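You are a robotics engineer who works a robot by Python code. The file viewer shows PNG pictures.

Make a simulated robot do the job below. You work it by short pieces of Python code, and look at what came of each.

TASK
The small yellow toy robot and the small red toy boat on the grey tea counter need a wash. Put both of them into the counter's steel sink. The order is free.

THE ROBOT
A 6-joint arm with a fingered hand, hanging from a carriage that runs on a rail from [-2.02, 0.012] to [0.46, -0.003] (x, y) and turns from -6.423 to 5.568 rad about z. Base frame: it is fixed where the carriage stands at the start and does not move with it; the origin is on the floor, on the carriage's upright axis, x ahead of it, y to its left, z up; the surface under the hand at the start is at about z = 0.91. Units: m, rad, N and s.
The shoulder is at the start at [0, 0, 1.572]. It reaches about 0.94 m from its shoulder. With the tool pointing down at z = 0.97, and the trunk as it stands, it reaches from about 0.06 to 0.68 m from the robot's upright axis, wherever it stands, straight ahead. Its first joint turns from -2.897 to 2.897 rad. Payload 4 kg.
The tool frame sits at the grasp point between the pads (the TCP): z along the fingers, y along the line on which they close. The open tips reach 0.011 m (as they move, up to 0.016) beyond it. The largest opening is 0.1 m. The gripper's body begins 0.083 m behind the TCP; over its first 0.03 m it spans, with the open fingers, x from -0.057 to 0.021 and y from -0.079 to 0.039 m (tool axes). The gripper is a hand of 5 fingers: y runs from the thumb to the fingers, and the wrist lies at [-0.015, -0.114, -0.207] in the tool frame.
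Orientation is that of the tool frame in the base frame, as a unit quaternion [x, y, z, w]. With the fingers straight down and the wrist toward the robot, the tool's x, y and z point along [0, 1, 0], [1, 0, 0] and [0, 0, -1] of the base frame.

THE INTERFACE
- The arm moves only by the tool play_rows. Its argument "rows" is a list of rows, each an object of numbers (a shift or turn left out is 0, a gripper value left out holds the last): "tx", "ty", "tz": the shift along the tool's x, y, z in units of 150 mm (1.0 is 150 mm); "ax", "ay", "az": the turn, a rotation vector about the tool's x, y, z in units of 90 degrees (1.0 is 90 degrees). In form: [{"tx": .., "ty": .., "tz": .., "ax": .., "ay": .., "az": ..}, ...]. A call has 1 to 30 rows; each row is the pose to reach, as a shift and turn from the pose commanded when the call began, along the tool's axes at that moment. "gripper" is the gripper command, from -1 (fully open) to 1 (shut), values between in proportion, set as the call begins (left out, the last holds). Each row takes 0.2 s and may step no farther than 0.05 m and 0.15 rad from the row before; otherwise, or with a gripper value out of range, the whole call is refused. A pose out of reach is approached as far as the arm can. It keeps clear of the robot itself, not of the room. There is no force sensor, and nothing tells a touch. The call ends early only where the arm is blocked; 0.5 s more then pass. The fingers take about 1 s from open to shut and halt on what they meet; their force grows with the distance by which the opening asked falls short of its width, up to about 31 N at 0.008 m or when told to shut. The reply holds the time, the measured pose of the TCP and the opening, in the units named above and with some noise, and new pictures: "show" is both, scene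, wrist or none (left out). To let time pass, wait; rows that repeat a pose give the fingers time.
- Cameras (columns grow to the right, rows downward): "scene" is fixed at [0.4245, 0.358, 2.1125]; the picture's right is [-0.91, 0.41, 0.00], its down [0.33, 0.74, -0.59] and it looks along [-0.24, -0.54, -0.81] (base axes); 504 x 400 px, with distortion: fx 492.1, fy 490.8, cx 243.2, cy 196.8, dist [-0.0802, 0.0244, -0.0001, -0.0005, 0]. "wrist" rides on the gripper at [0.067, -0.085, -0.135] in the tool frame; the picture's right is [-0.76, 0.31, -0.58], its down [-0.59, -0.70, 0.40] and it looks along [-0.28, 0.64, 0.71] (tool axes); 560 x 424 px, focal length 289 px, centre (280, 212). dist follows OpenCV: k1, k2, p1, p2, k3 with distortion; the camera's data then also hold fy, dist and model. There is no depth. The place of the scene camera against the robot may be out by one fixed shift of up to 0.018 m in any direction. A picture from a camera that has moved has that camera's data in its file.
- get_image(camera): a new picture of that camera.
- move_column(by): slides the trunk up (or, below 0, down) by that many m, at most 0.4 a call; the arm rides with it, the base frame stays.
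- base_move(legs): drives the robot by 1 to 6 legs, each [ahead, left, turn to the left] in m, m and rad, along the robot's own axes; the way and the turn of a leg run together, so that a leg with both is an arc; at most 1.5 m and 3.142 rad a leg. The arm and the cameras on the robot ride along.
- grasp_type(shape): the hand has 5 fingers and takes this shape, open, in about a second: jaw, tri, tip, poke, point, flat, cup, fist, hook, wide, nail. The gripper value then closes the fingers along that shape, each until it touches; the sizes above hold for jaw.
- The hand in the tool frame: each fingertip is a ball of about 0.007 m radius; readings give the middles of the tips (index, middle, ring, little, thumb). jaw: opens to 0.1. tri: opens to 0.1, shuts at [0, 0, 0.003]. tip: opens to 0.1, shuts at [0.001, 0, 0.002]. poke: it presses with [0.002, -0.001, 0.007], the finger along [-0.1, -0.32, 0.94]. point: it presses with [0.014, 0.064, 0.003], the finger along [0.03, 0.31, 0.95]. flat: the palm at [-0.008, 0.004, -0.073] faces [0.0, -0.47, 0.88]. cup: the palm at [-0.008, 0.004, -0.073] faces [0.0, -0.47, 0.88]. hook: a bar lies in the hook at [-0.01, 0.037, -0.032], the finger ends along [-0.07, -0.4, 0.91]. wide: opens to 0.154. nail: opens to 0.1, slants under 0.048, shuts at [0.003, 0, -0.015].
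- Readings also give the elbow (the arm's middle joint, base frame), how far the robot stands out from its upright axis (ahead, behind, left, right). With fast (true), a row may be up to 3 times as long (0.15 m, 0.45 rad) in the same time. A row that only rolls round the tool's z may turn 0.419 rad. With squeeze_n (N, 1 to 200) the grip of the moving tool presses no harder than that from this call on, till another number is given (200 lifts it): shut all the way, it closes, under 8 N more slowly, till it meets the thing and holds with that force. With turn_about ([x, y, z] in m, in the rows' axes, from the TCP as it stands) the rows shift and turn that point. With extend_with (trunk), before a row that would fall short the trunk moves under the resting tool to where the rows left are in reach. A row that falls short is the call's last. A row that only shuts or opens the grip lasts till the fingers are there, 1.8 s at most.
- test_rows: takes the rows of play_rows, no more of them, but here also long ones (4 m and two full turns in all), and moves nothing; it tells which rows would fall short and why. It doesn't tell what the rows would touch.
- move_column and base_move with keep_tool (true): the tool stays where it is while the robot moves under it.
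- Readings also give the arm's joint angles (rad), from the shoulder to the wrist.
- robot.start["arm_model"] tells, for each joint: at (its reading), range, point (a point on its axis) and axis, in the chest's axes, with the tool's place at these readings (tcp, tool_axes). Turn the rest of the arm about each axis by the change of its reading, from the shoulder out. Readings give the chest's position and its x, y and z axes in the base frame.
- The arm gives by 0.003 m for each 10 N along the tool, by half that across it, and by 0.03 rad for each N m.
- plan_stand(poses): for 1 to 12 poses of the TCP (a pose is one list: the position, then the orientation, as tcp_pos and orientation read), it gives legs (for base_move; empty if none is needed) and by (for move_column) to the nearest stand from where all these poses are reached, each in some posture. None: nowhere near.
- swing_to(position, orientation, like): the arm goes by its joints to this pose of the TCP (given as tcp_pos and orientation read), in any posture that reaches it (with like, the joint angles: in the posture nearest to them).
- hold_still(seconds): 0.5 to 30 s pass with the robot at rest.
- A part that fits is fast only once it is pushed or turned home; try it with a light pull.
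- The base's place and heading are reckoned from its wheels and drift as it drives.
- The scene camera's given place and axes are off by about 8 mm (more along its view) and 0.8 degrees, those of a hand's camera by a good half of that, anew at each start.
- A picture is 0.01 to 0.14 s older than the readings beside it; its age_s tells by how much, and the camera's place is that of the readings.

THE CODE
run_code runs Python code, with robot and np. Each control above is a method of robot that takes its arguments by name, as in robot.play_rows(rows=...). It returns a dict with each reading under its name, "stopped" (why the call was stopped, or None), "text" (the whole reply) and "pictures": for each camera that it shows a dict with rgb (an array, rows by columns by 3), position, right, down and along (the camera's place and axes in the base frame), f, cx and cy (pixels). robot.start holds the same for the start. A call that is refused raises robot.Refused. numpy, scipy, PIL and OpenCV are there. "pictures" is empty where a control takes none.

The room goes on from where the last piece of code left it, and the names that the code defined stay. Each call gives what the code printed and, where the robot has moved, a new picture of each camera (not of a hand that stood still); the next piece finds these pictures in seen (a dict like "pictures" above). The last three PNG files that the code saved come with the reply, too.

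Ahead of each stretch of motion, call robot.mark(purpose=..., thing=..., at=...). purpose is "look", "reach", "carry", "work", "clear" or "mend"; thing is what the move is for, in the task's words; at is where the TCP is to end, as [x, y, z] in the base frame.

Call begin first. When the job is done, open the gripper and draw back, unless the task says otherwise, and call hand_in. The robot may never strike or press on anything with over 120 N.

Request:
begin()

```text
The code runs in /workdir/runs/start0.
t: 0.0
tcp_pos: [0.5449, -0.3781, 1.2376]
orientation: [0.707, 0.707, 0.0, 0.0]
grip_width: 0.0999
shape: jaw
fingertips: [[0.0056, 0.055, -0.0005], [-0.0113, 0.0573, 0.0037], [-0.0277, 0.0574, 0.0003], [-0.0427, 0.053, -0.0208], [-0.0003, -0.0579, 0.0036]]
joint angles: [0.871, 0.939, 0.0, 1.011, -1.433, -1.087, 0.656]
elbow: [0.2064, -0.2463, 1.384]
trunk travel left (down, up): [-0.524, 0.076]
robot x, y, heading: [-0.0042, 0.0022, -0.002]
stands out: [0.616, 0.1, 0.1, 0.496]
chest position: [-0.0006, 0.0002, 1.5731]
chest axes: [[1.0, 0.0, 0.0], [0.0, 1.0, 0.0], [0.0, 0.0, 1.0]]
at 0 s; pictures: scene, wrist
```

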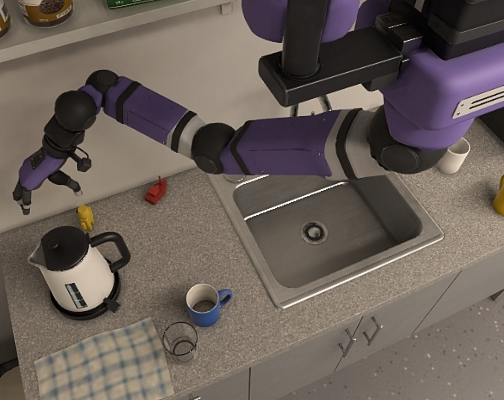

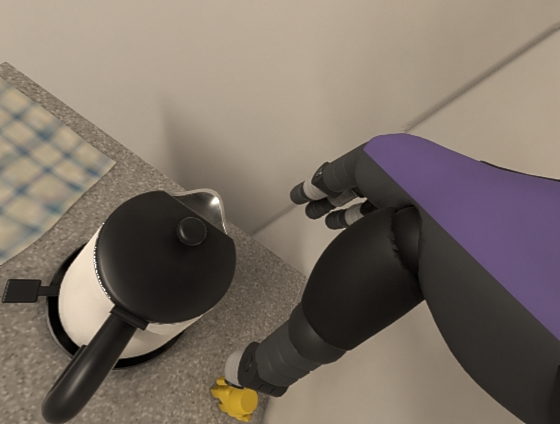

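```python
from PIL import Image
import json
s=robot.start
for k,v in s.items():
    if k not in('pictures',): print(k, v if k!='text' else '')
for c,p in s['pictures'].items():
    print(c,{k:v for k,v in p.items() if k!='rgb'})
im=Image.fromarray(s['pictures']['scene']['rgb'])
im.resize((1512,1200),Image.LANCZOS).save('scene_big.png')
im.crop((50,150,210,270)).resize((1280,960),Image.BICUBIC).save('scene_crop.png')
Image.fromarray(s['pictures']['wrist']['rgb']).resize((1400,1060),Image.LANCZOS).save('wrist_big.png')
```

```text
stopped None
text 
t 0.0
tcp_pos [0.5449, -0.3781, 1.2376]
orientation [0.707, 0.707, 0.0, 0.0]
grip_width 0.0999
shape jaw
fingertips [[0.0056, 0.055, -0.0005], [-0.0113, 0.0573, 0.0037], [-0.0277, 0.0574, 0.0003], [-0.0427, 0.053, -0.0208], [-0.0003, -0.0579, 0.0036]]
joint angles [0.871, 0.939, 0.0, 1.011, -1.433, -1.087, 0.656]
elbow [0.2064, -0.2463, 1.384]
trunk travel left (down, up) [-0.524, 0.076]
robot x, y, heading [-0.0042, 0.0022, -0.002]
stands out [0.616, 0.1, 0.1, 0.496]
chest position [-0.0006, 0.0002, 1.5731]
chest axes [[1.0, 0.0, 0.0], [0.0, 1.0, 0.0], [0.0, 0.0, 1.0]]
arm_model {'at': [0.87127, 0.93969, 0.0, 1.01107, -1.43326, -1.08786, 0.65642], 'range': [[-2.86234, 2.86234], [-1.15192, 2.16421], [0.0, 0.0], [0.03491, 2.56563], [-1.46608, 1.46608], [-2.00713, 2.00713], [-3.00197, 3.00197]], 'point': [[0.0, 0.0, 0.1028], [0.0, 0.0, 0.0], [0.0579, -0.0688, -0.0657], [0.2072, -0.2462, -0.1887], [0.3654, -0.4343, -0.1309], [0.431, -0.3921, -0.1269], [0.4732, -0.3922, -0.1828]], 'axis': [[0.0, 0.0, -1.0], [-0.7652, -0.6438, 0.0], [0.0, 0.0, 0.0], [-0.7652, -0.6438, 0.0], [0.2388, -0.2839, -0.9286], [0.4873, -0.7921, 0.3675], [0.6016, -0.0005, -0.7988]], 'slides': [False, False, False, False, False, False, False], 'tcp': [0.5452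, -0.3772, -0.3339], 'tool_axes': [[0.0003, 1.0, -0.0004], [1.0, -0.0003, -0.0003], [-0.0003, -0.0004, -1.0]]}
scene {'position': array([0.4245, 0.358 , 2.1125]), 'right': array([-0.9115,  0.4114,  0.    ]), 'down': array([ 0.333 ,  0.7378, -0.5872]), 'along': array([-0.2416, -0.5352, -0.8095]), 'f': 492.1, 'cx': 243.2, 'cy': 196.8, 'fy': 490.8, 'dist': array([-0.0802,  0.0244, -0.0001, -0.0005,  0.    ]), 'model': 'radial', 'age_s': 0.077}
wrist {'position': array([ 0.4606, -0.31  ,  1.3732]), 'right': array([ 0.3066, -0.7562,  0.5781]), 'down': array([-0.7025, -0.5896, -0.3986]), 'along': array([ 0.6423, -0.2838, -0.7119]), 'f': 288.8, 'cx': 280.0, 'cy': 212.0, 'age_s': 0.084}
at 0 s; pictures: scene_big.png, scene_crop.png, wrist_big.png
```

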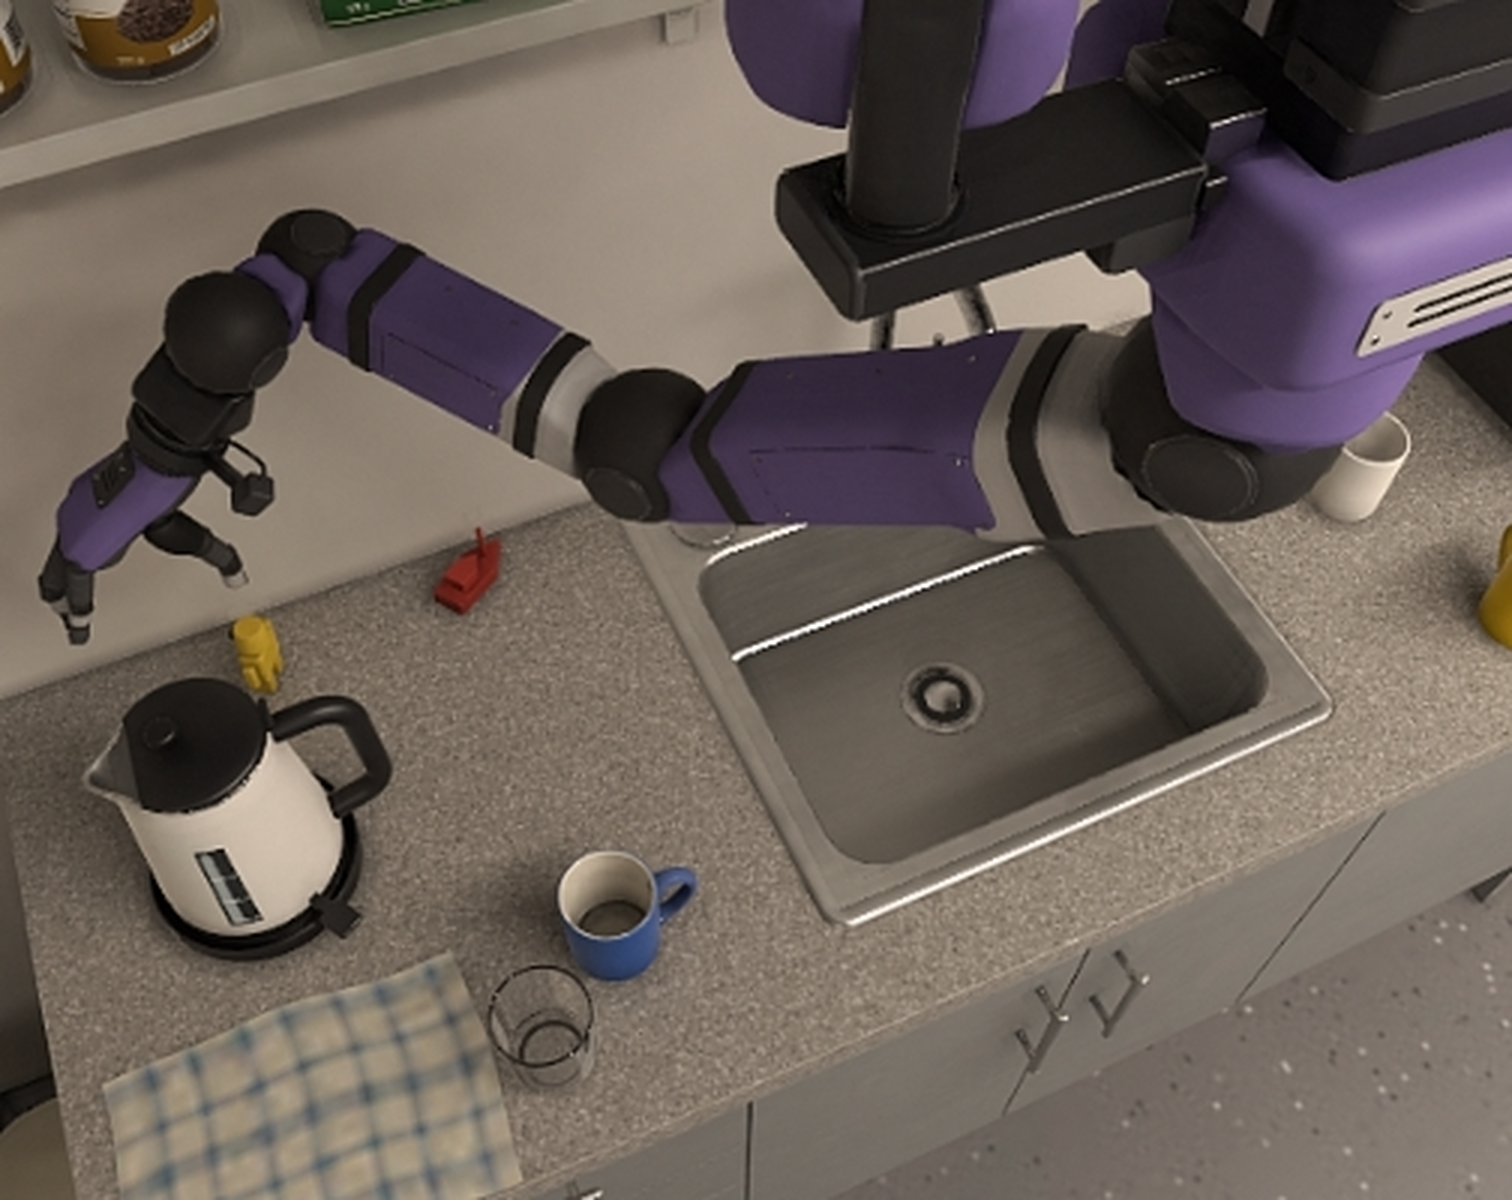

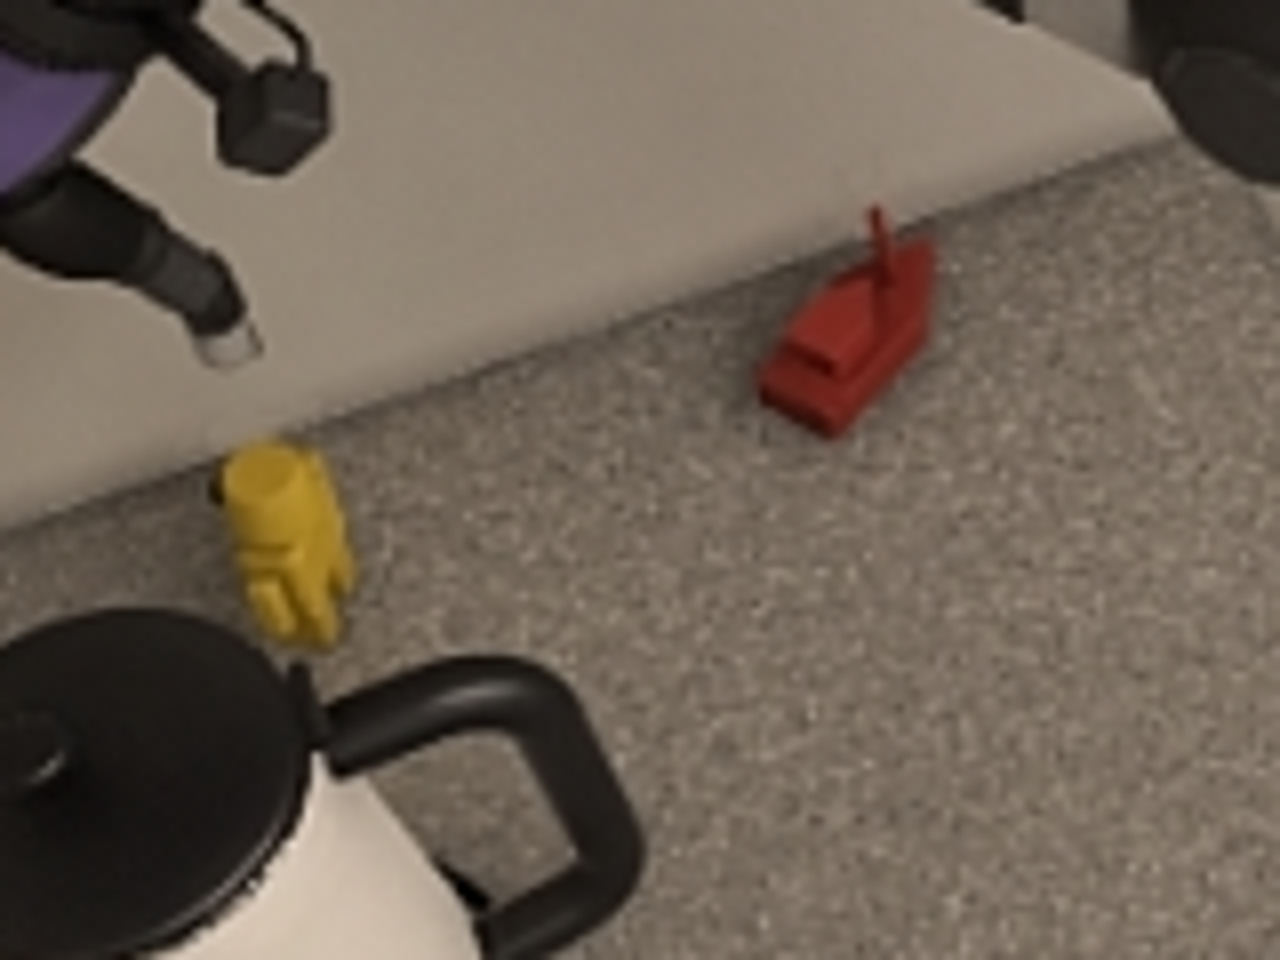

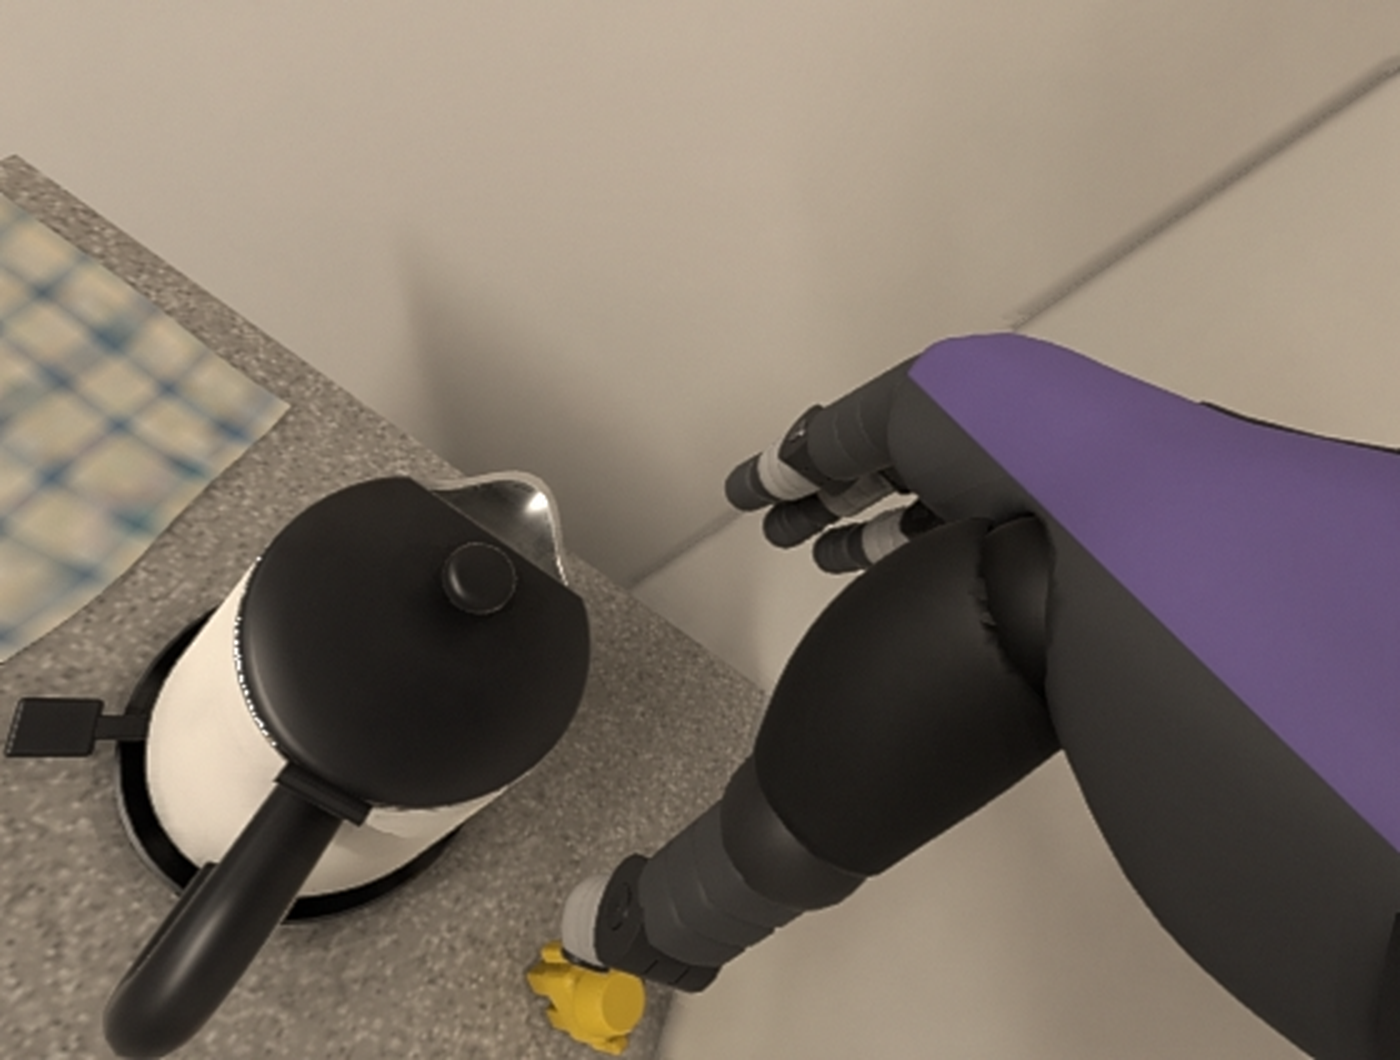

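```python
import cv2
from scipy.spatial.transform import Rotation as Rot
np.set_printoptions(precision=4,suppress=True)
def avg(cam,n=6):
    ps=[robot.get_image(camera=cam)['pictures'][cam] for _ in range(n)]
    p=dict(ps[-1]); p['rgb']=np.mean([q['rgb'].astype(float) for q in ps],0).round().astype(np.uint8)
    p['position']=np.mean([q['position'] for q in ps],0)
    return p
def KD(p):
    K=np.array([[p['f'],0,p['cx']],[0,p.get('fy',p['f']),p['cy']],[0,0,1.]])
    return K,np.array(p.get('dist',np.zeros(5)),float)
def Rc(p): return np.array([p['right'],p['down'],p['along']],float).T
def ray(p,u,v):
    K,D=KD(p); x=cv2.undistortPoints(np.array([[[u,v]]],float),K,D)[0,0]
    d=Rc(p)@np.array([x[0],x[1],1]); return d/np.linalg.norm(d)
def onz(p,u,v,z):
    d=ray(p,u,v); o=np.array(p['position']); return o+d*(z-o[2])/d[2]
def proj(p,X):
    X=np.atleast_2d(X).astype(float); K,D=KD(p); c=(X-np.array(p['position']))@Rc(p)
    return cv2.projectPoints(c,np.zeros(3),np.zeros(3),K,D)[0][:,0]
def tri(*obs):
    A=np.zeros((3,3));b=np.zeros(3)
    for p,u,v in obs:
        d=ray(p,u,v);M=np.eye(3)-np.outer(d,d);A+=M;b+=M@np.array(p['position'])
    X=np.linalg.solve(A,b)
    return X,[np.linalg.norm(np.cross(X-p['position'],ray(p,u,v))).round(4) for p,u,v in obs]
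from PIL import ImageDraw
def crop(p,box,sc,name,step=10,pts=None,gain=1.0):
    im=Image.fromarray(np.clip(p['rgb']*gain,0,255).astype(np.uint8)).crop(box); im=im.resize((im.width*sc,im.height*sc),Image.BICUBIC)
    d=ImageDraw.Draw(im)
    for u in range((box[0]//step+1)*step,box[2],step):
        x=(u-box[0]+.5)*sc; d.line([x,0,x,8],fill='cyan'); d.text((x+2,8),str(u),fill='cyan')
    for v in range((box[1]//step+1)*step,box[3],step):
        y=(v-box[1]+.5)*sc; d.line([0,y,8,y],fill='cyan'); d.text((10,y-4),str(v),fill='cyan')
    if pts is not None:
        for u,v in pts:
            x=(u-box[0]+.5)*sc;y=(v-box[1]+.5)*sc; d.ellipse([x-2,y-2,x+2,y+2],fill='lime')
    im.save(name)
S0=avg('scene',8); W0=avg('wrist',6)
crop(S0,(65,195,110,240),22,'a.png',5,gain=1.3)
crop(S0,(135,168,180,213),22,'b.png',5,gain=1.3)
crop(W0,(195,360,275,424),14,'c.png',5,gain=1.2)
print('yellow head',tri((S0,83,210),(W0,243,400)))
print('kettle knob',tri((S0,52,243.5),(W0,191,231)))
print('cloth corner',tri((S0,35,361),(W0,115,162)))
print('switch',tri((S0,112,305),(W0,22,290)))
for n,(u,v) in dict(boat=(155,194),yel=(88,228),wall1=(0,232),wall2=(100,199.5),wall3=(190,168),sinkFL=(281,307),sinkFR=(445,236),innerBL=(232,190),innerFL=(286,290),innerFR=(425,231),mug=(204,318),kett=(85,294)).items(): print(n,onz(S0,u,v,0.91))
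```

```text
yellow head (array([ 0.5118, -0.5061,  1.0148]), [np.float64(0.0013), np.float64(0.0013)])
kettle knob (array([ 0.5864, -0.3338,  1.1509]), [np.float64(0.0041), np.float64(0.0041)])
cloth corner (array([ 0.7416, -0.1907,  0.909 ]), [np.float64(0.0002), np.float64(0.0002)])
switch (array([ 0.5187, -0.2367,  0.9514]), [np.float64(0.0017), np.float64(0.0017)])
boat [ 0.3055 -0.5569  0.91  ]
yel [ 0.5231 -0.5202  0.91  ]
wall1 [ 0.7654 -0.6131  0.91  ]
wall2 [ 0.4647 -0.606   0.91  ]
wall3 [ 0.1723 -0.6087  0.91  ]
sinkFL [ 0.1221 -0.0722  0.91  ]
sinkFR [-0.4086 -0.0689  0.91  ]
innerBL [ 0.0862 -0.4745  0.91  ]
innerFL [ 0.0882 -0.1101  0.91  ]
innerFR [-0.3653 -0.1075  0.91  ]
mug [ 0.3163 -0.1266  0.91  ]
kett [ 0.5818 -0.318   0.91  ]
at 0 s; pictures: a.png, b.png, c.png
```

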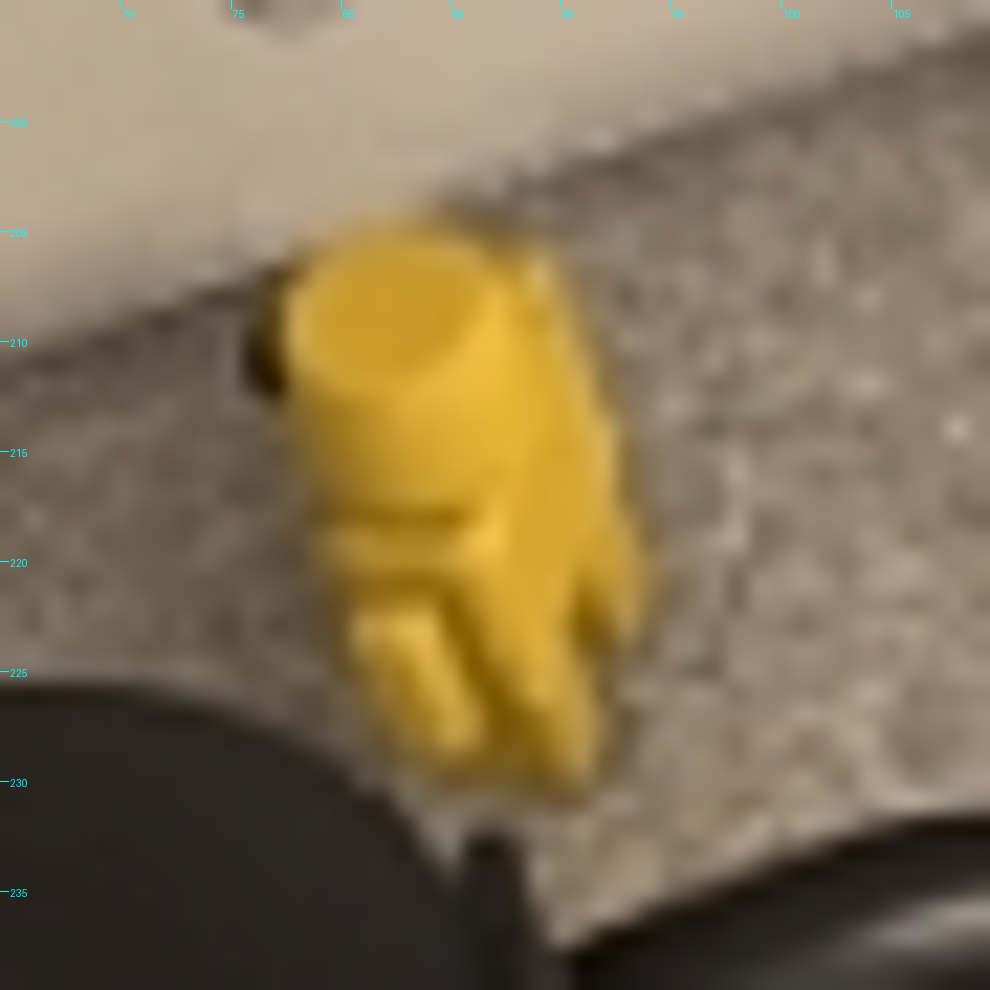

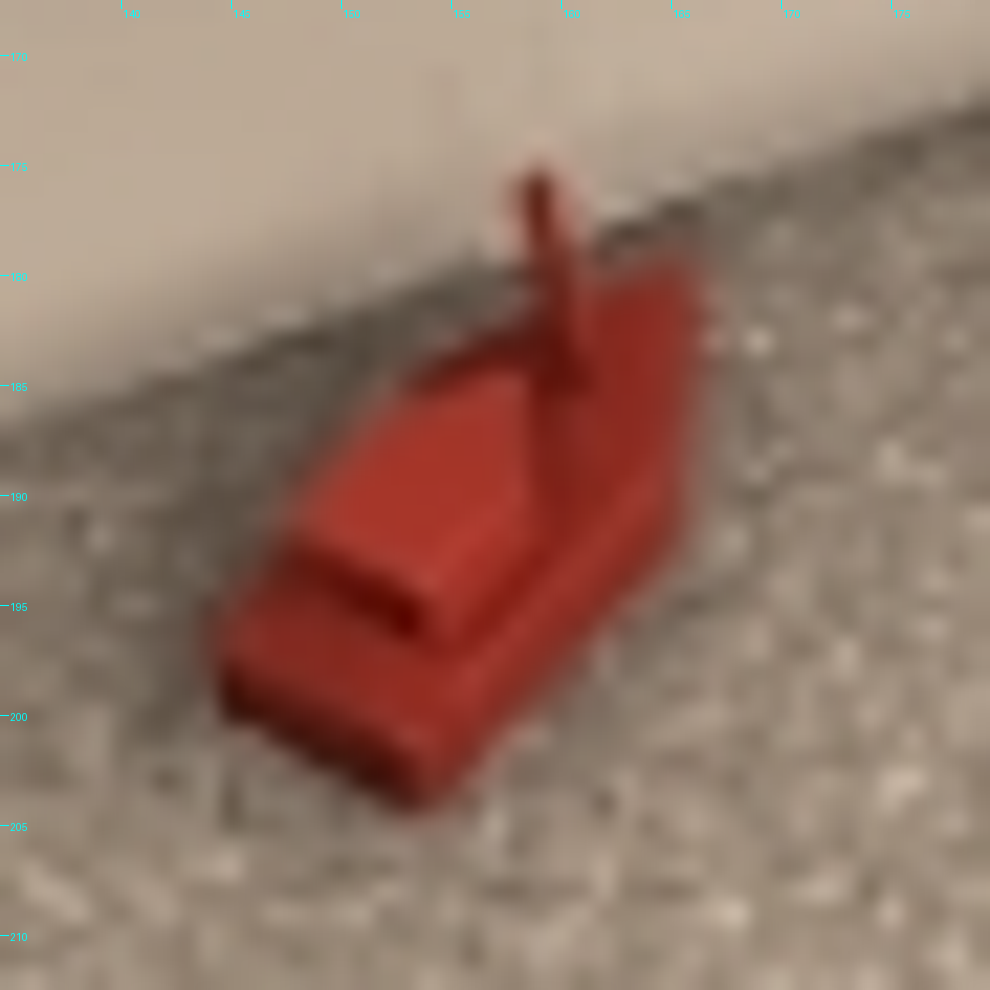

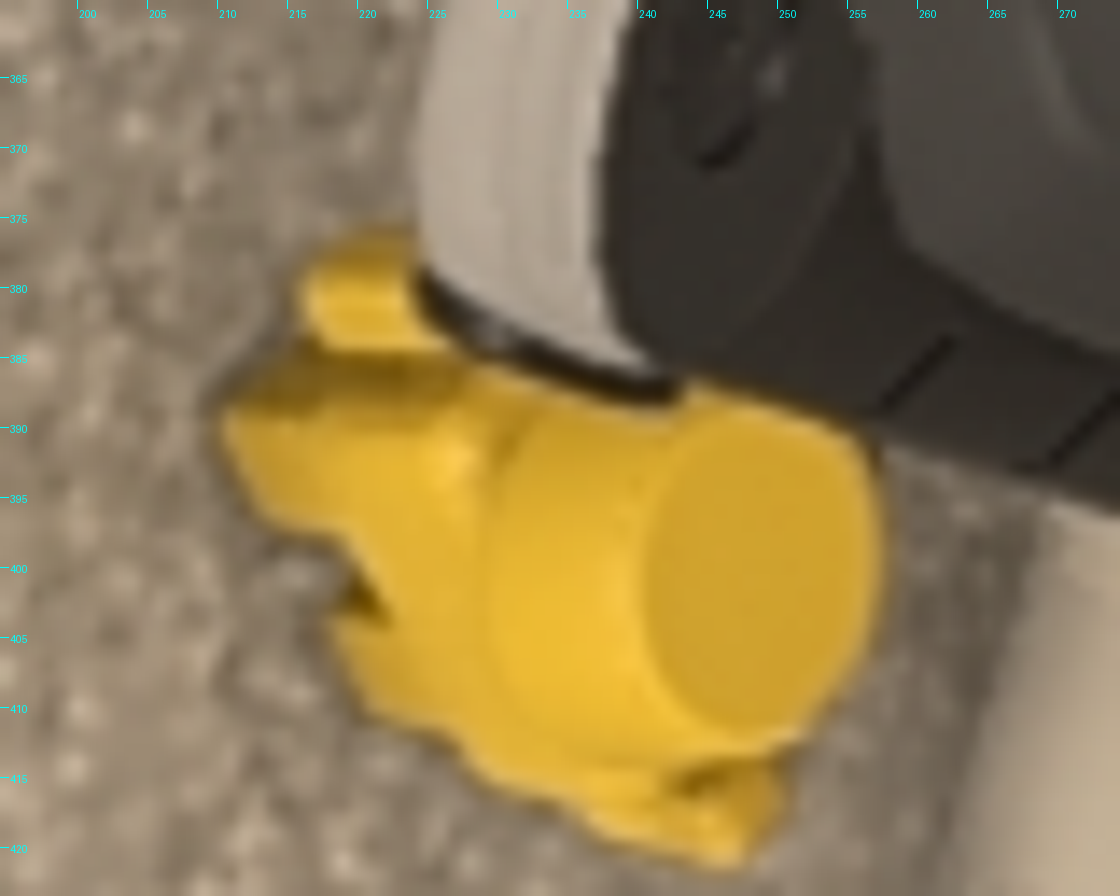

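```python
print('head top',tri((S0,82.3,208.7),(W0,248.7,400)))
print('near leg bottom',tri((S0,90.5,230.5),(W0,210.3,389)))
print('far leg',tri((S0,93,223),(W0,218.5,405)))
print('near shoulder corner',tri((S0,86.3,218.7),(W0,227,392)))
print('far arm top',tri((S0,89,206.5),(W0,246,420.5)))
print('near arm',tri((S0,82.5,222.7),(W0,221,381.5)))
for uv in[(269,398),(262,423),(305,277)]: print('wall from wrist',onz(W0,*uv,0.91))
print('counter end', onz(W0,5,62,0.91),onz(W0,305,277,0.91),onz(S0,4,262,.91),onz(S0,25,398,.91))
for z in (0.91,0.925):
  print(z,[ (n,onz(S0,u,v,z)[:2]) for n,(u,v) in dict(sternL_top=(144,196.5),sternR_top=(154.3,201),bow_top=(165.5,179.5),shR_top=(164.5,189),shL=(153,184.5),sternL_bot=(144.5,200),sternR_bot=(153.5,204.5),shR_bot=(165,191.5),mast=(160.3,185)).items()])
for z in (0.93,0.94,.95): print(z,[onz(S0,u,v,z)[:2] for u,v in [(147.5,191.5),(153.7,194.3),(158,184.3),(158.5,190)]], onz(S0,158.7,175.5,z+.03))
crop(S0,(195,85,455,315),5,'a.png',10,gain=1.3)
crop(S0,(0,0,260,200),5,'b.png',10,gain=1.3)
```

```text
head top (array([ 0.5141, -0.5164,  1.0089]), [np.float64(0.0001), np.float64(0.0001)])
near leg bottom (array([ 0.5176, -0.5012,  0.9205]), [np.float64(0.0001), np.float64(0.0001)])
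far leg (array([ 0.5044, -0.5205,  0.9246]), [np.float64(0.0), np.float64(0.0)])
near shoulder corner (array([ 0.5138, -0.4947,  0.9887]), [np.float64(0.0002), np.float64(0.0002)])
far arm top (array([ 0.497 , -0.5375,  0.9817]), [np.float64(0.0001), np.float64(0.0001)])
near arm (array([ 0.5229, -0.4797,  0.9955]), [np.float64(0.0029), np.float64(0.0029)])
wall from wrist [ 0.5439 -0.6068  0.91  ]
wall from wrist [ 0.5096 -0.6075  0.91  ]
wall from wrist [ 0.7754 -0.607   0.91  ]
counter end [0.7745 0.0159 0.91  ] [ 0.7754 -0.607   0.91  ] [ 0.7694 -0.5064  0.91  ] [ 0.7816 -0.1105  0.91  ]
0.91 [('sternL_top', array([ 0.339 , -0.5617])), ('sternR_top', array([ 0.3157, -0.5327])), ('bow_top', array([ 0.2581, -0.5969])), ('shR_top', array([ 0.2729, -0.563 ])), ('shL', array([ 0.2997, -0.5942])), ('sternL_bot', array([ 0.3416, -0.5485])), ('sternR_bot', array([ 0.322 , -0.5214])), ('shR_bot', array([ 0.2746, -0.5533])), ('mast', array([ 0.2797, -0.583 ]))]
0.925 [('sternL_top', array([ 0.3401, -0.5502])), ('sternR_top', array([ 0.3171, -0.5216])), ('bow_top', array([ 0.2601, -0.585 ])), ('shR_top', array([ 0.2748, -0.5515])), ('shL', array([ 0.3013, -0.5823])), ('sternL_bot', array([ 0.3426, -0.5372])), ('sternR_bot', array([ 0.3232, -0.5104])), ('shR_bot', array([ 0.2765, -0.542 ])), ('mast', array([ 0.2815, -0.5713]))]
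0.93 [array([ 0.3252, -0.5599]), array([ 0.3114, -0.5422]), array([ 0.2877, -0.5728]), array([ 0.2932, -0.5516])] [ 0.2786 -0.5801  0.96  ]
0.94 [array([ 0.326 , -0.5521]), array([ 0.3124, -0.5346]), array([ 0.2888, -0.565 ]), array([ 0.2943, -0.5439])] [ 0.2799 -0.5719  0.97  ]
0.95 [array([ 0.3269, -0.5444]), array([ 0.3133, -0.527 ]), array([ 0.29  , -0.5571]), array([ 0.2954, -0.5362])] [ 0.2812 -0.5638  0.98  ]
at 0 s; pictures: a.png, b.png
```

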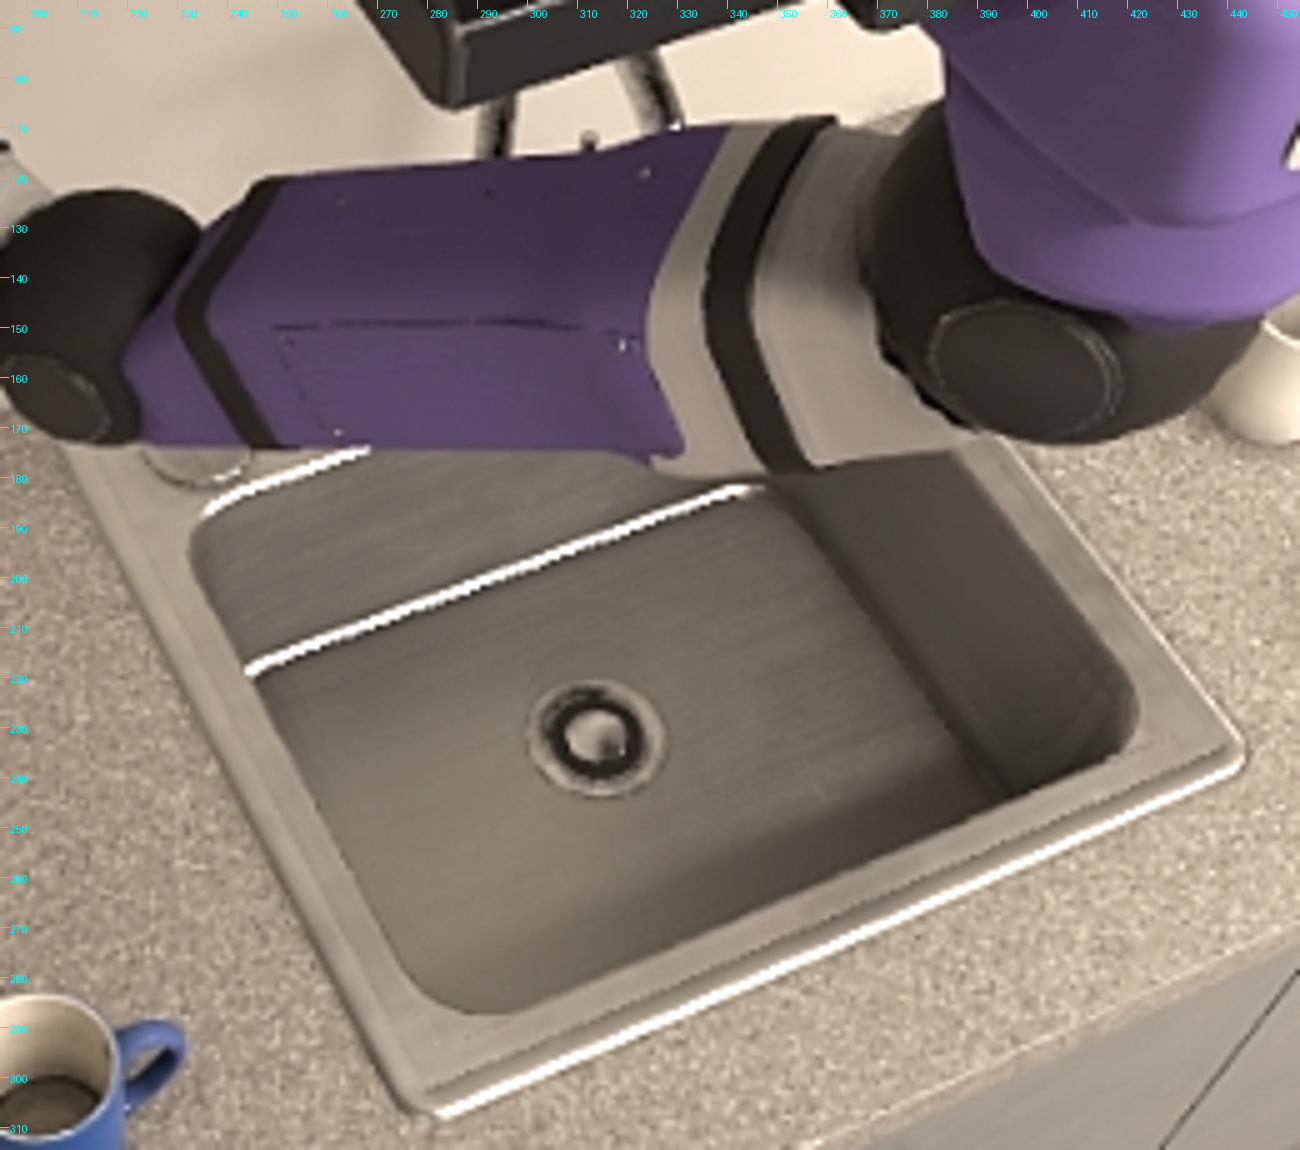

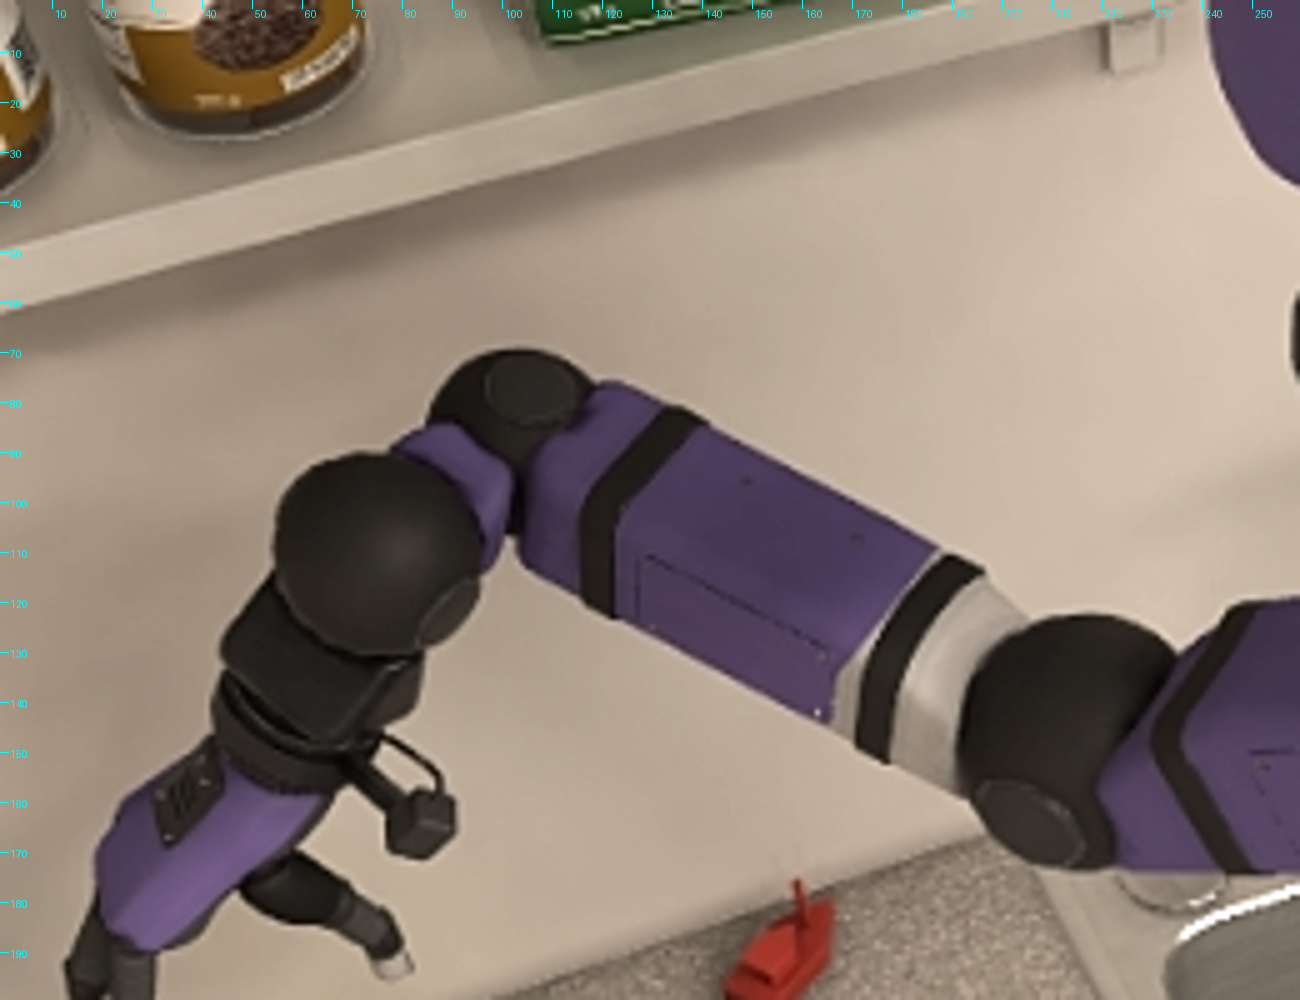

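```python
from scipy.optimize import least_squares
def onplane(p,u,v,ax,val):
    d=ray(p,u,v); o=np.array(p['position']); return o+d*(val-o[ax])/d[ax]
print('bracket',onplane(S0,226,14,1,-0.6),onplane(S0,226,4,1,-0.6))
for y in(-0.36,-0.40,-0.45): print('shelf lower edge',y,onplane(S0,0,62,1,y),onplane(S0,200,12,1,y),'top',onplane(S0,0,49,1,y))
print('drain',onplane(S0,314,232,0,-0.139))
print('floor back edge',[onplane(S0,290,201,1,y) for y in(-0.47,-0.46,-0.45)], 'floor right',[onplane(S0,372,212,0,x) for x in(-0.36,-0.35)])
print('rim',[onz(S0,*uv,0.913) for uv in[(250,179.5),(240,215),(270,272),(330,275),(400,243),(400,190),(420,218)]])
print('faucet',[onplane(S0,*uv,0,-0.139) for uv in[(293,115),(295,104),(322,96),(328,109),(312,112)]])
print('handle',tri((S0,108,236),(W0,90,365)),tri((S0,126,256),(W0,57,410)))
AM=robot.start['arm_model']; q0=np.array(AM['at']); P=np.array(AM['point']); AX=np.array(AM['axis']); RNG=np.array(AM['range'])
T0=np.array(AM['tcp']); R0=np.array(AM['tool_axes']).T
def fk(q,chest=np.array([0,0,1.573]),head=0.):
    R=Rot.from_euler('z',head).as_matrix(); t=np.array(chest,float); pts=[]
    for i in range(7):
        pts.append(R@P[i]+t)
        if i==2: continue
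        Ri=Rot.from_rotvec(AX[i]/np.linalg.norm(AX[i])*(q[i]-q0[i])).as_matrix()
        t=t+R@(P[i]-Ri@P[i]); R=R@Ri
    return R@T0+t,R@R0,np.array(pts)
IDX=[0,1,3,4,5,6]
def ik(p,Rm,qi,chest,head=0.):
    def f(x):
        q=np.zeros(7);q[IDX]=x; a,b,_=fk(q,chest,head)
        return np.r_[a-p,0.2*Rot.from_matrix(b@Rm.T).as_rotvec()]
    x0=np.clip(np.array(qi)[IDX],RNG[IDX,0]+1e-4,RNG[IDX,1]-1e-4)
    r=least_squares(f,x0,bounds=(RNG[IDX,0],RNG[IDX,1]))
    q=np.zeros(7);q[IDX]=r.x; return q,np.linalg.norm(r.fun)
def ori(yaw,ax=0,ay=0):
    # yaw: direction of tool y (deg); then lean about tool x, tool y (deg)
    a=np.radians(yaw); y=np.array([np.cos(a),np.sin(a),0]); z=np.array([0,0,-1.]); x=np.cross(y,z)
    return np.array([x,y,z]).T@Rot.from_euler('XY',[ax,ay],degrees=True).as_matrix()
poses={'yel':([0.514,-0.516,0.965],ori(-22)),'yelup':([0.514,-0.516,1.08],ori(-22)),'boat':([0.31,-0.55,0.925],ori(-55)),'boatup':([0.31,-0.53,1.05],ori(-55)),
 'sinkup':([-0.02,-0.30,1.03],ori(-70)),'sink':([-0.02,-0.30,0.80],ori(-70)),'sinkb':([-0.02,-0.36,0.77],ori(-90))}
for bx in(0,0.1):
 for dz in(0,-0.1,-0.2):
  print('base',bx,'trunk',dz)
  for n,(p,Rm) in poses.items():
    q,e=ik(np.array(p),Rm,q0,[bx,0,1.573+dz]); pts=fk(q,[bx,0,1.573+dz])[2]
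    print('  ',n,round(e,4),q.round(2),'elbow',pts[3].round(2),'w1',pts[4].round(2))
```

```text
bracket [ 0.0369 -0.6     1.4313] [ 0.0361 -0.6     1.4579]
shelf lower edge -0.36 [ 0.5196 -0.36    1.6259] [ 0.1824 -0.36    1.6192] top [ 0.5112 -0.36    1.6481]
shelf lower edge -0.4 [ 0.5249 -0.4     1.5988] [ 0.1689 -0.4     1.5918] top [ 0.516  -0.4     1.6223]
shelf lower edge -0.45 [ 0.5315 -0.45    1.565 ] [ 0.152  -0.45    1.5574] top [ 0.5221 -0.45    1.5899]
drain [-0.139  -0.3245  0.7377]
floor back edge [array([-0.1259, -0.47  ,  0.7353]), array([-0.1192, -0.46  ,  0.752 ]), array([-0.1126, -0.45  ,  0.7686])] floor right [array([-0.36  , -0.3144,  0.7344]), array([-0.35  , -0.3058,  0.7519])]
rim [array([ 0.0201, -0.4868,  0.913 ]), array([ 0.1023, -0.3786,  0.913 ]), array([ 0.1042, -0.1746,  0.913 ]), array([-0.04  , -0.0989,  0.913 ]), array([-0.2729, -0.1033,  0.913 ]), array([-0.3826, -0.2607,  0.913 ]), array([-0.3771, -0.1498,  0.913 ])]
faucet [array([-0.139 , -0.5336,  1.0842]), array([-0.139 , -0.5295,  1.1319]), array([-0.139 , -0.4078,  1.2642]), array([-0.139 , -0.3738,  1.249 ]), array([-0.139 , -0.4403,  1.1794])]
handle (array([ 0.471 , -0.3296,  1.1137]), [np.float64(0.0032), np.float64(0.0032)]) (array([ 0.4432, -0.3376,  0.9876]), [np.float64(0.0031), np.float64(0.0031)])
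base 0 trunk 0
   yel 0.0403 [ 0.89  0.88  0.    0.21 -0.26 -0.4  -0.3 ] elbow [ 0.2  -0.24  1.37] w1 [ 0.32 -0.4   1.22]
   yelup 0.0 [ 0.93  0.96  0.    0.4  -0.44 -0.74 -0.15] elbow [ 0.19 -0.26  1.39] w1 [ 0.33 -0.45  1.3 ]
   boat 0.0 [ 1.13  0.54  0.    0.7  -0.12 -0.6  -0.06] elbow [ 0.1  -0.2   1.27] w1 [ 0.19 -0.4   1.16]
   boatup 0.0 [ 1.12  0.38  0.    1.34 -0.21 -1.08  0.05] elbow [ 0.08 -0.16  1.24] w1 [ 0.18 -0.38  1.24]
   sinkup 0.0 [ 2.3  -0.27  0.    2.11 -1.45 -1.01  0.44] elbow [0.04 0.05 1.21] w1 [-0.12 -0.14  1.23]
   sink 0.0 [ 2.13 -0.22  0.    1.24 -0.57 -0.51 -0.49] elbow [0.02 0.04 1.2 ] w1 [-0.08 -0.13  1.04]
   sinkb 0.0 [ 1.75 -0.09  0.    1.03 -0.11 -0.3  -0.11] elbow [-0.   -0.01  1.2 ] w1 [-0.03 -0.18  1.02]
base 0 trunk -0.1
   yel 0.0016 [ 0.93  1.03  0.    0.19 -0.39 -0.61 -0.22] elbow [ 0.2  -0.27  1.32] w1 [ 0.34 -0.45  1.2 ]
   yelup 0.0 [ 0.96  0.92  0.    0.79 -0.71 -1.04  0.16] elbow [ 0.18 -0.26  1.28] w1 [ 0.33 -0.47  1.28]
   boat 0.0 [ 1.14  0.44  0.    1.18 -0.19 -0.97  0.02] elbow [ 0.08 -0.17  1.15] w1 [ 0.19 -0.4   1.13]
   boatup 0.0 [ 1.18  0.46  0.    1.55 -0.59 -1.34  0.4 ] elbow [ 0.08 -0.18  1.16] w1 [ 0.17 -0.41  1.23]
   sinkup 0.0416 [ 2.23 -0.33  0.    2.43 -1.47 -1.07  0.65] elbow [0.05 0.07 1.11] w1 [-0.09 -0.12  1.2 ]
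   sink 0.0 [ 2.19 -0.33  0.    1.69 -0.77 -0.78 -0.25] elbow [0.05 0.07 1.11] w1 [-0.09 -0.12  1.02]
   sinkb 0.0 [ 1.76 -0.25  0.    1.54 -0.14 -0.65 -0.06] elbow [0.01 0.05 1.1 ] w1 [-0.03 -0.17  1.  ]
base 0 trunk -0.2
   yel 0.0 [ 0.96  0.91  0.    0.77 -0.66 -1.01  0.11] elbow [ 0.18 -0.26  1.18] w1 [ 0.33 -0.46  1.17]
   yelup 0.0 [ 0.99  1.07  0.    0.84 -1.04 -1.16  0.5 ] elbow [ 0.19 -0.29  1.23] w1 [ 0.33 -0.49  1.27]
   boat 0.0 [ 1.17  0.48  0.    1.43 -0.4  -1.25  0.22] elbow [ 0.08 -0.19  1.06] w1 [ 0.18 -0.41  1.11]
   boatup 0.0163 [ 1.24  0.7   0.    1.54 -1.47 -1.41  1.25] elbow [ 0.09 -0.25  1.11] w1 [ 0.16 -0.46  1.24]
   sinkup 0.0238 [ 1.68 -0.08  0.    2.57  0.7  -2.01 -1.03] elbow [-0.   -0.01  1.  ] w1 [-0.02 -0.19  1.18]
   sink 0.0 [ 2.28 -0.32  0.    2.02 -1.22 -0.98  0.2 ] elbow [0.05 0.06 1.01] w1 [-0.11 -0.13  1.  ]
   sinkb 0.0 [ 1.78 -0.31  0.    1.9  -0.21 -0.94  0.01] elbow [0.02 0.08 1.01] w1 [-0.04 -0.17  0.98]
base 0.1 trunk 0
   yel 0.0028 [ 1.07  0.87  0.    0.19 -0.44 -0.48 -0.36] elbow [ 0.25 -0.27  1.36] w1 [ 0.34 -0.45  1.21]
   yelup 0.0 [ 1.11  0.68  0.    0.94 -0.77 -0.96  0.06] elbow [ 0.22 -0.24  1.31] w1 [ 0.33 -0.46  1.28]
   boat 0.0 [ 1.34  0.39  0.    0.94 -0.3  -0.7  -0.11] elbow [ 0.14 -0.17  1.24] w1 [ 0.19 -0.4   1.15]
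   boatup 0.0 [ 1.37  0.3   0.    1.47 -0.57 -1.11  0.18] elbow [ 0.13 -0.14  1.23] w1 [ 0.18 -0.39  1.24]
   sinkup 0.0249 [ 2.54 -0.18  0.    1.99 -1.47 -0.97  0.25] elbow [0.13 0.02 1.2 ] w1 [-0.08 -0.12  1.22]
   sink 0.0 [ 2.5  -0.05  0.    1.06 -0.79 -0.63 -0.68] elbow [ 0.09 -0.01  1.2 ] w1 [-0.07 -0.13  1.04]
   sinkb 0.0 [ 2.17  0.02  0.    0.9  -0.37 -0.34 -0.37] elbow [ 0.07 -0.04  1.2 ] w1 [-0.03 -0.18  1.02]
base 0.1 trunk -0.1
   yel 0.0 [ 1.11  0.68  0.    0.89 -0.73 -0.93  0.  ] elbow [ 0.22 -0.23  1.21] w1 [ 0.33 -0.46  1.17]
   yelup 0.0 [ 1.14  0.79  0.    1.09 -1.17 -1.1   0.48] elbow [ 0.22 -0.26  1.24] w1 [ 0.32 -0.49  1.28]
   boat 0.0 [ 1.37  0.34  0.    1.33 -0.47 -1.02  0.08] elbow [ 0.13 -0.16  1.14] w1 [ 0.18 -0.4   1.12]
   boatup 0.0 [ 1.44  0.47  0.    1.6  -1.28 -1.27  0.87] elbow [ 0.13 -0.2   1.16] w1 [ 0.16 -0.44  1.25]
   sinkup 0.0674 [ 2.49 -0.26  0.    2.32 -1.47 -1.    0.42] elbow [0.15 0.03 1.1 ] w1 [-0.04 -0.11  1.19]
   sink 0.0 [ 2.56 -0.15  0.    1.52 -1.1  -0.86 -0.3 ] elbow [0.12 0.01 1.1 ] w1 [-0.08 -0.12  1.01]
   sinkb 0.0 [ 2.2  -0.15  0.    1.44 -0.48 -0.69 -0.21] elbow [0.11 0.01 1.1 ] w1 [-0.02 -0.17  1.  ]
base 0.1 trunk -0.2
   yel 0.0 [ 1.14  0.77  0.    1.08 -1.1  -1.09  0.41] elbow [ 0.22 -0.26  1.13] w1 [ 0.32 -0.49  1.16]
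   yelup 0.013 [ 1.15  0.98  0.    1.06 -1.47 -1.14  0.82] elbow [ 0.24 -0.3   1.2 ] w1 [ 0.33 -0.52  1.28]
   boat 0.0 [ 1.43  0.44  0.    1.52 -0.96 -1.23  0.55] elbow [ 0.13 -0.19  1.05] w1 [ 0.16 -0.43  1.11]
   boatup 0.0416 [ 1.43  0.54  0.    1.76 -1.47 -1.3   1.12] elbow [ 0.13 -0.22  1.07] w1 [ 0.16 -0.43  1.21]
   sinkup 0.0328 [ 1.95 -0.07  0.    2.57  0.8  -2.01 -1.34] elbow [ 0.1  -0.01  1.  ] w1 [ 0.03 -0.18  1.18]
   sink 0.0116 [ 2.57 -0.15  0.    1.87 -1.47 -0.95  0.18] elbow [0.12 0.01 1.  ] w1 [-0.1  -0.13  1.  ]
   sinkb 0.0 [ 2.26 -0.19  0.    1.8  -0.73 -0.96  0.05] elbow [0.12 0.03 1.  ] w1 [-0.04 -0.17  0.97]
at 0 s; pictures: none, as the robot has not moved
```

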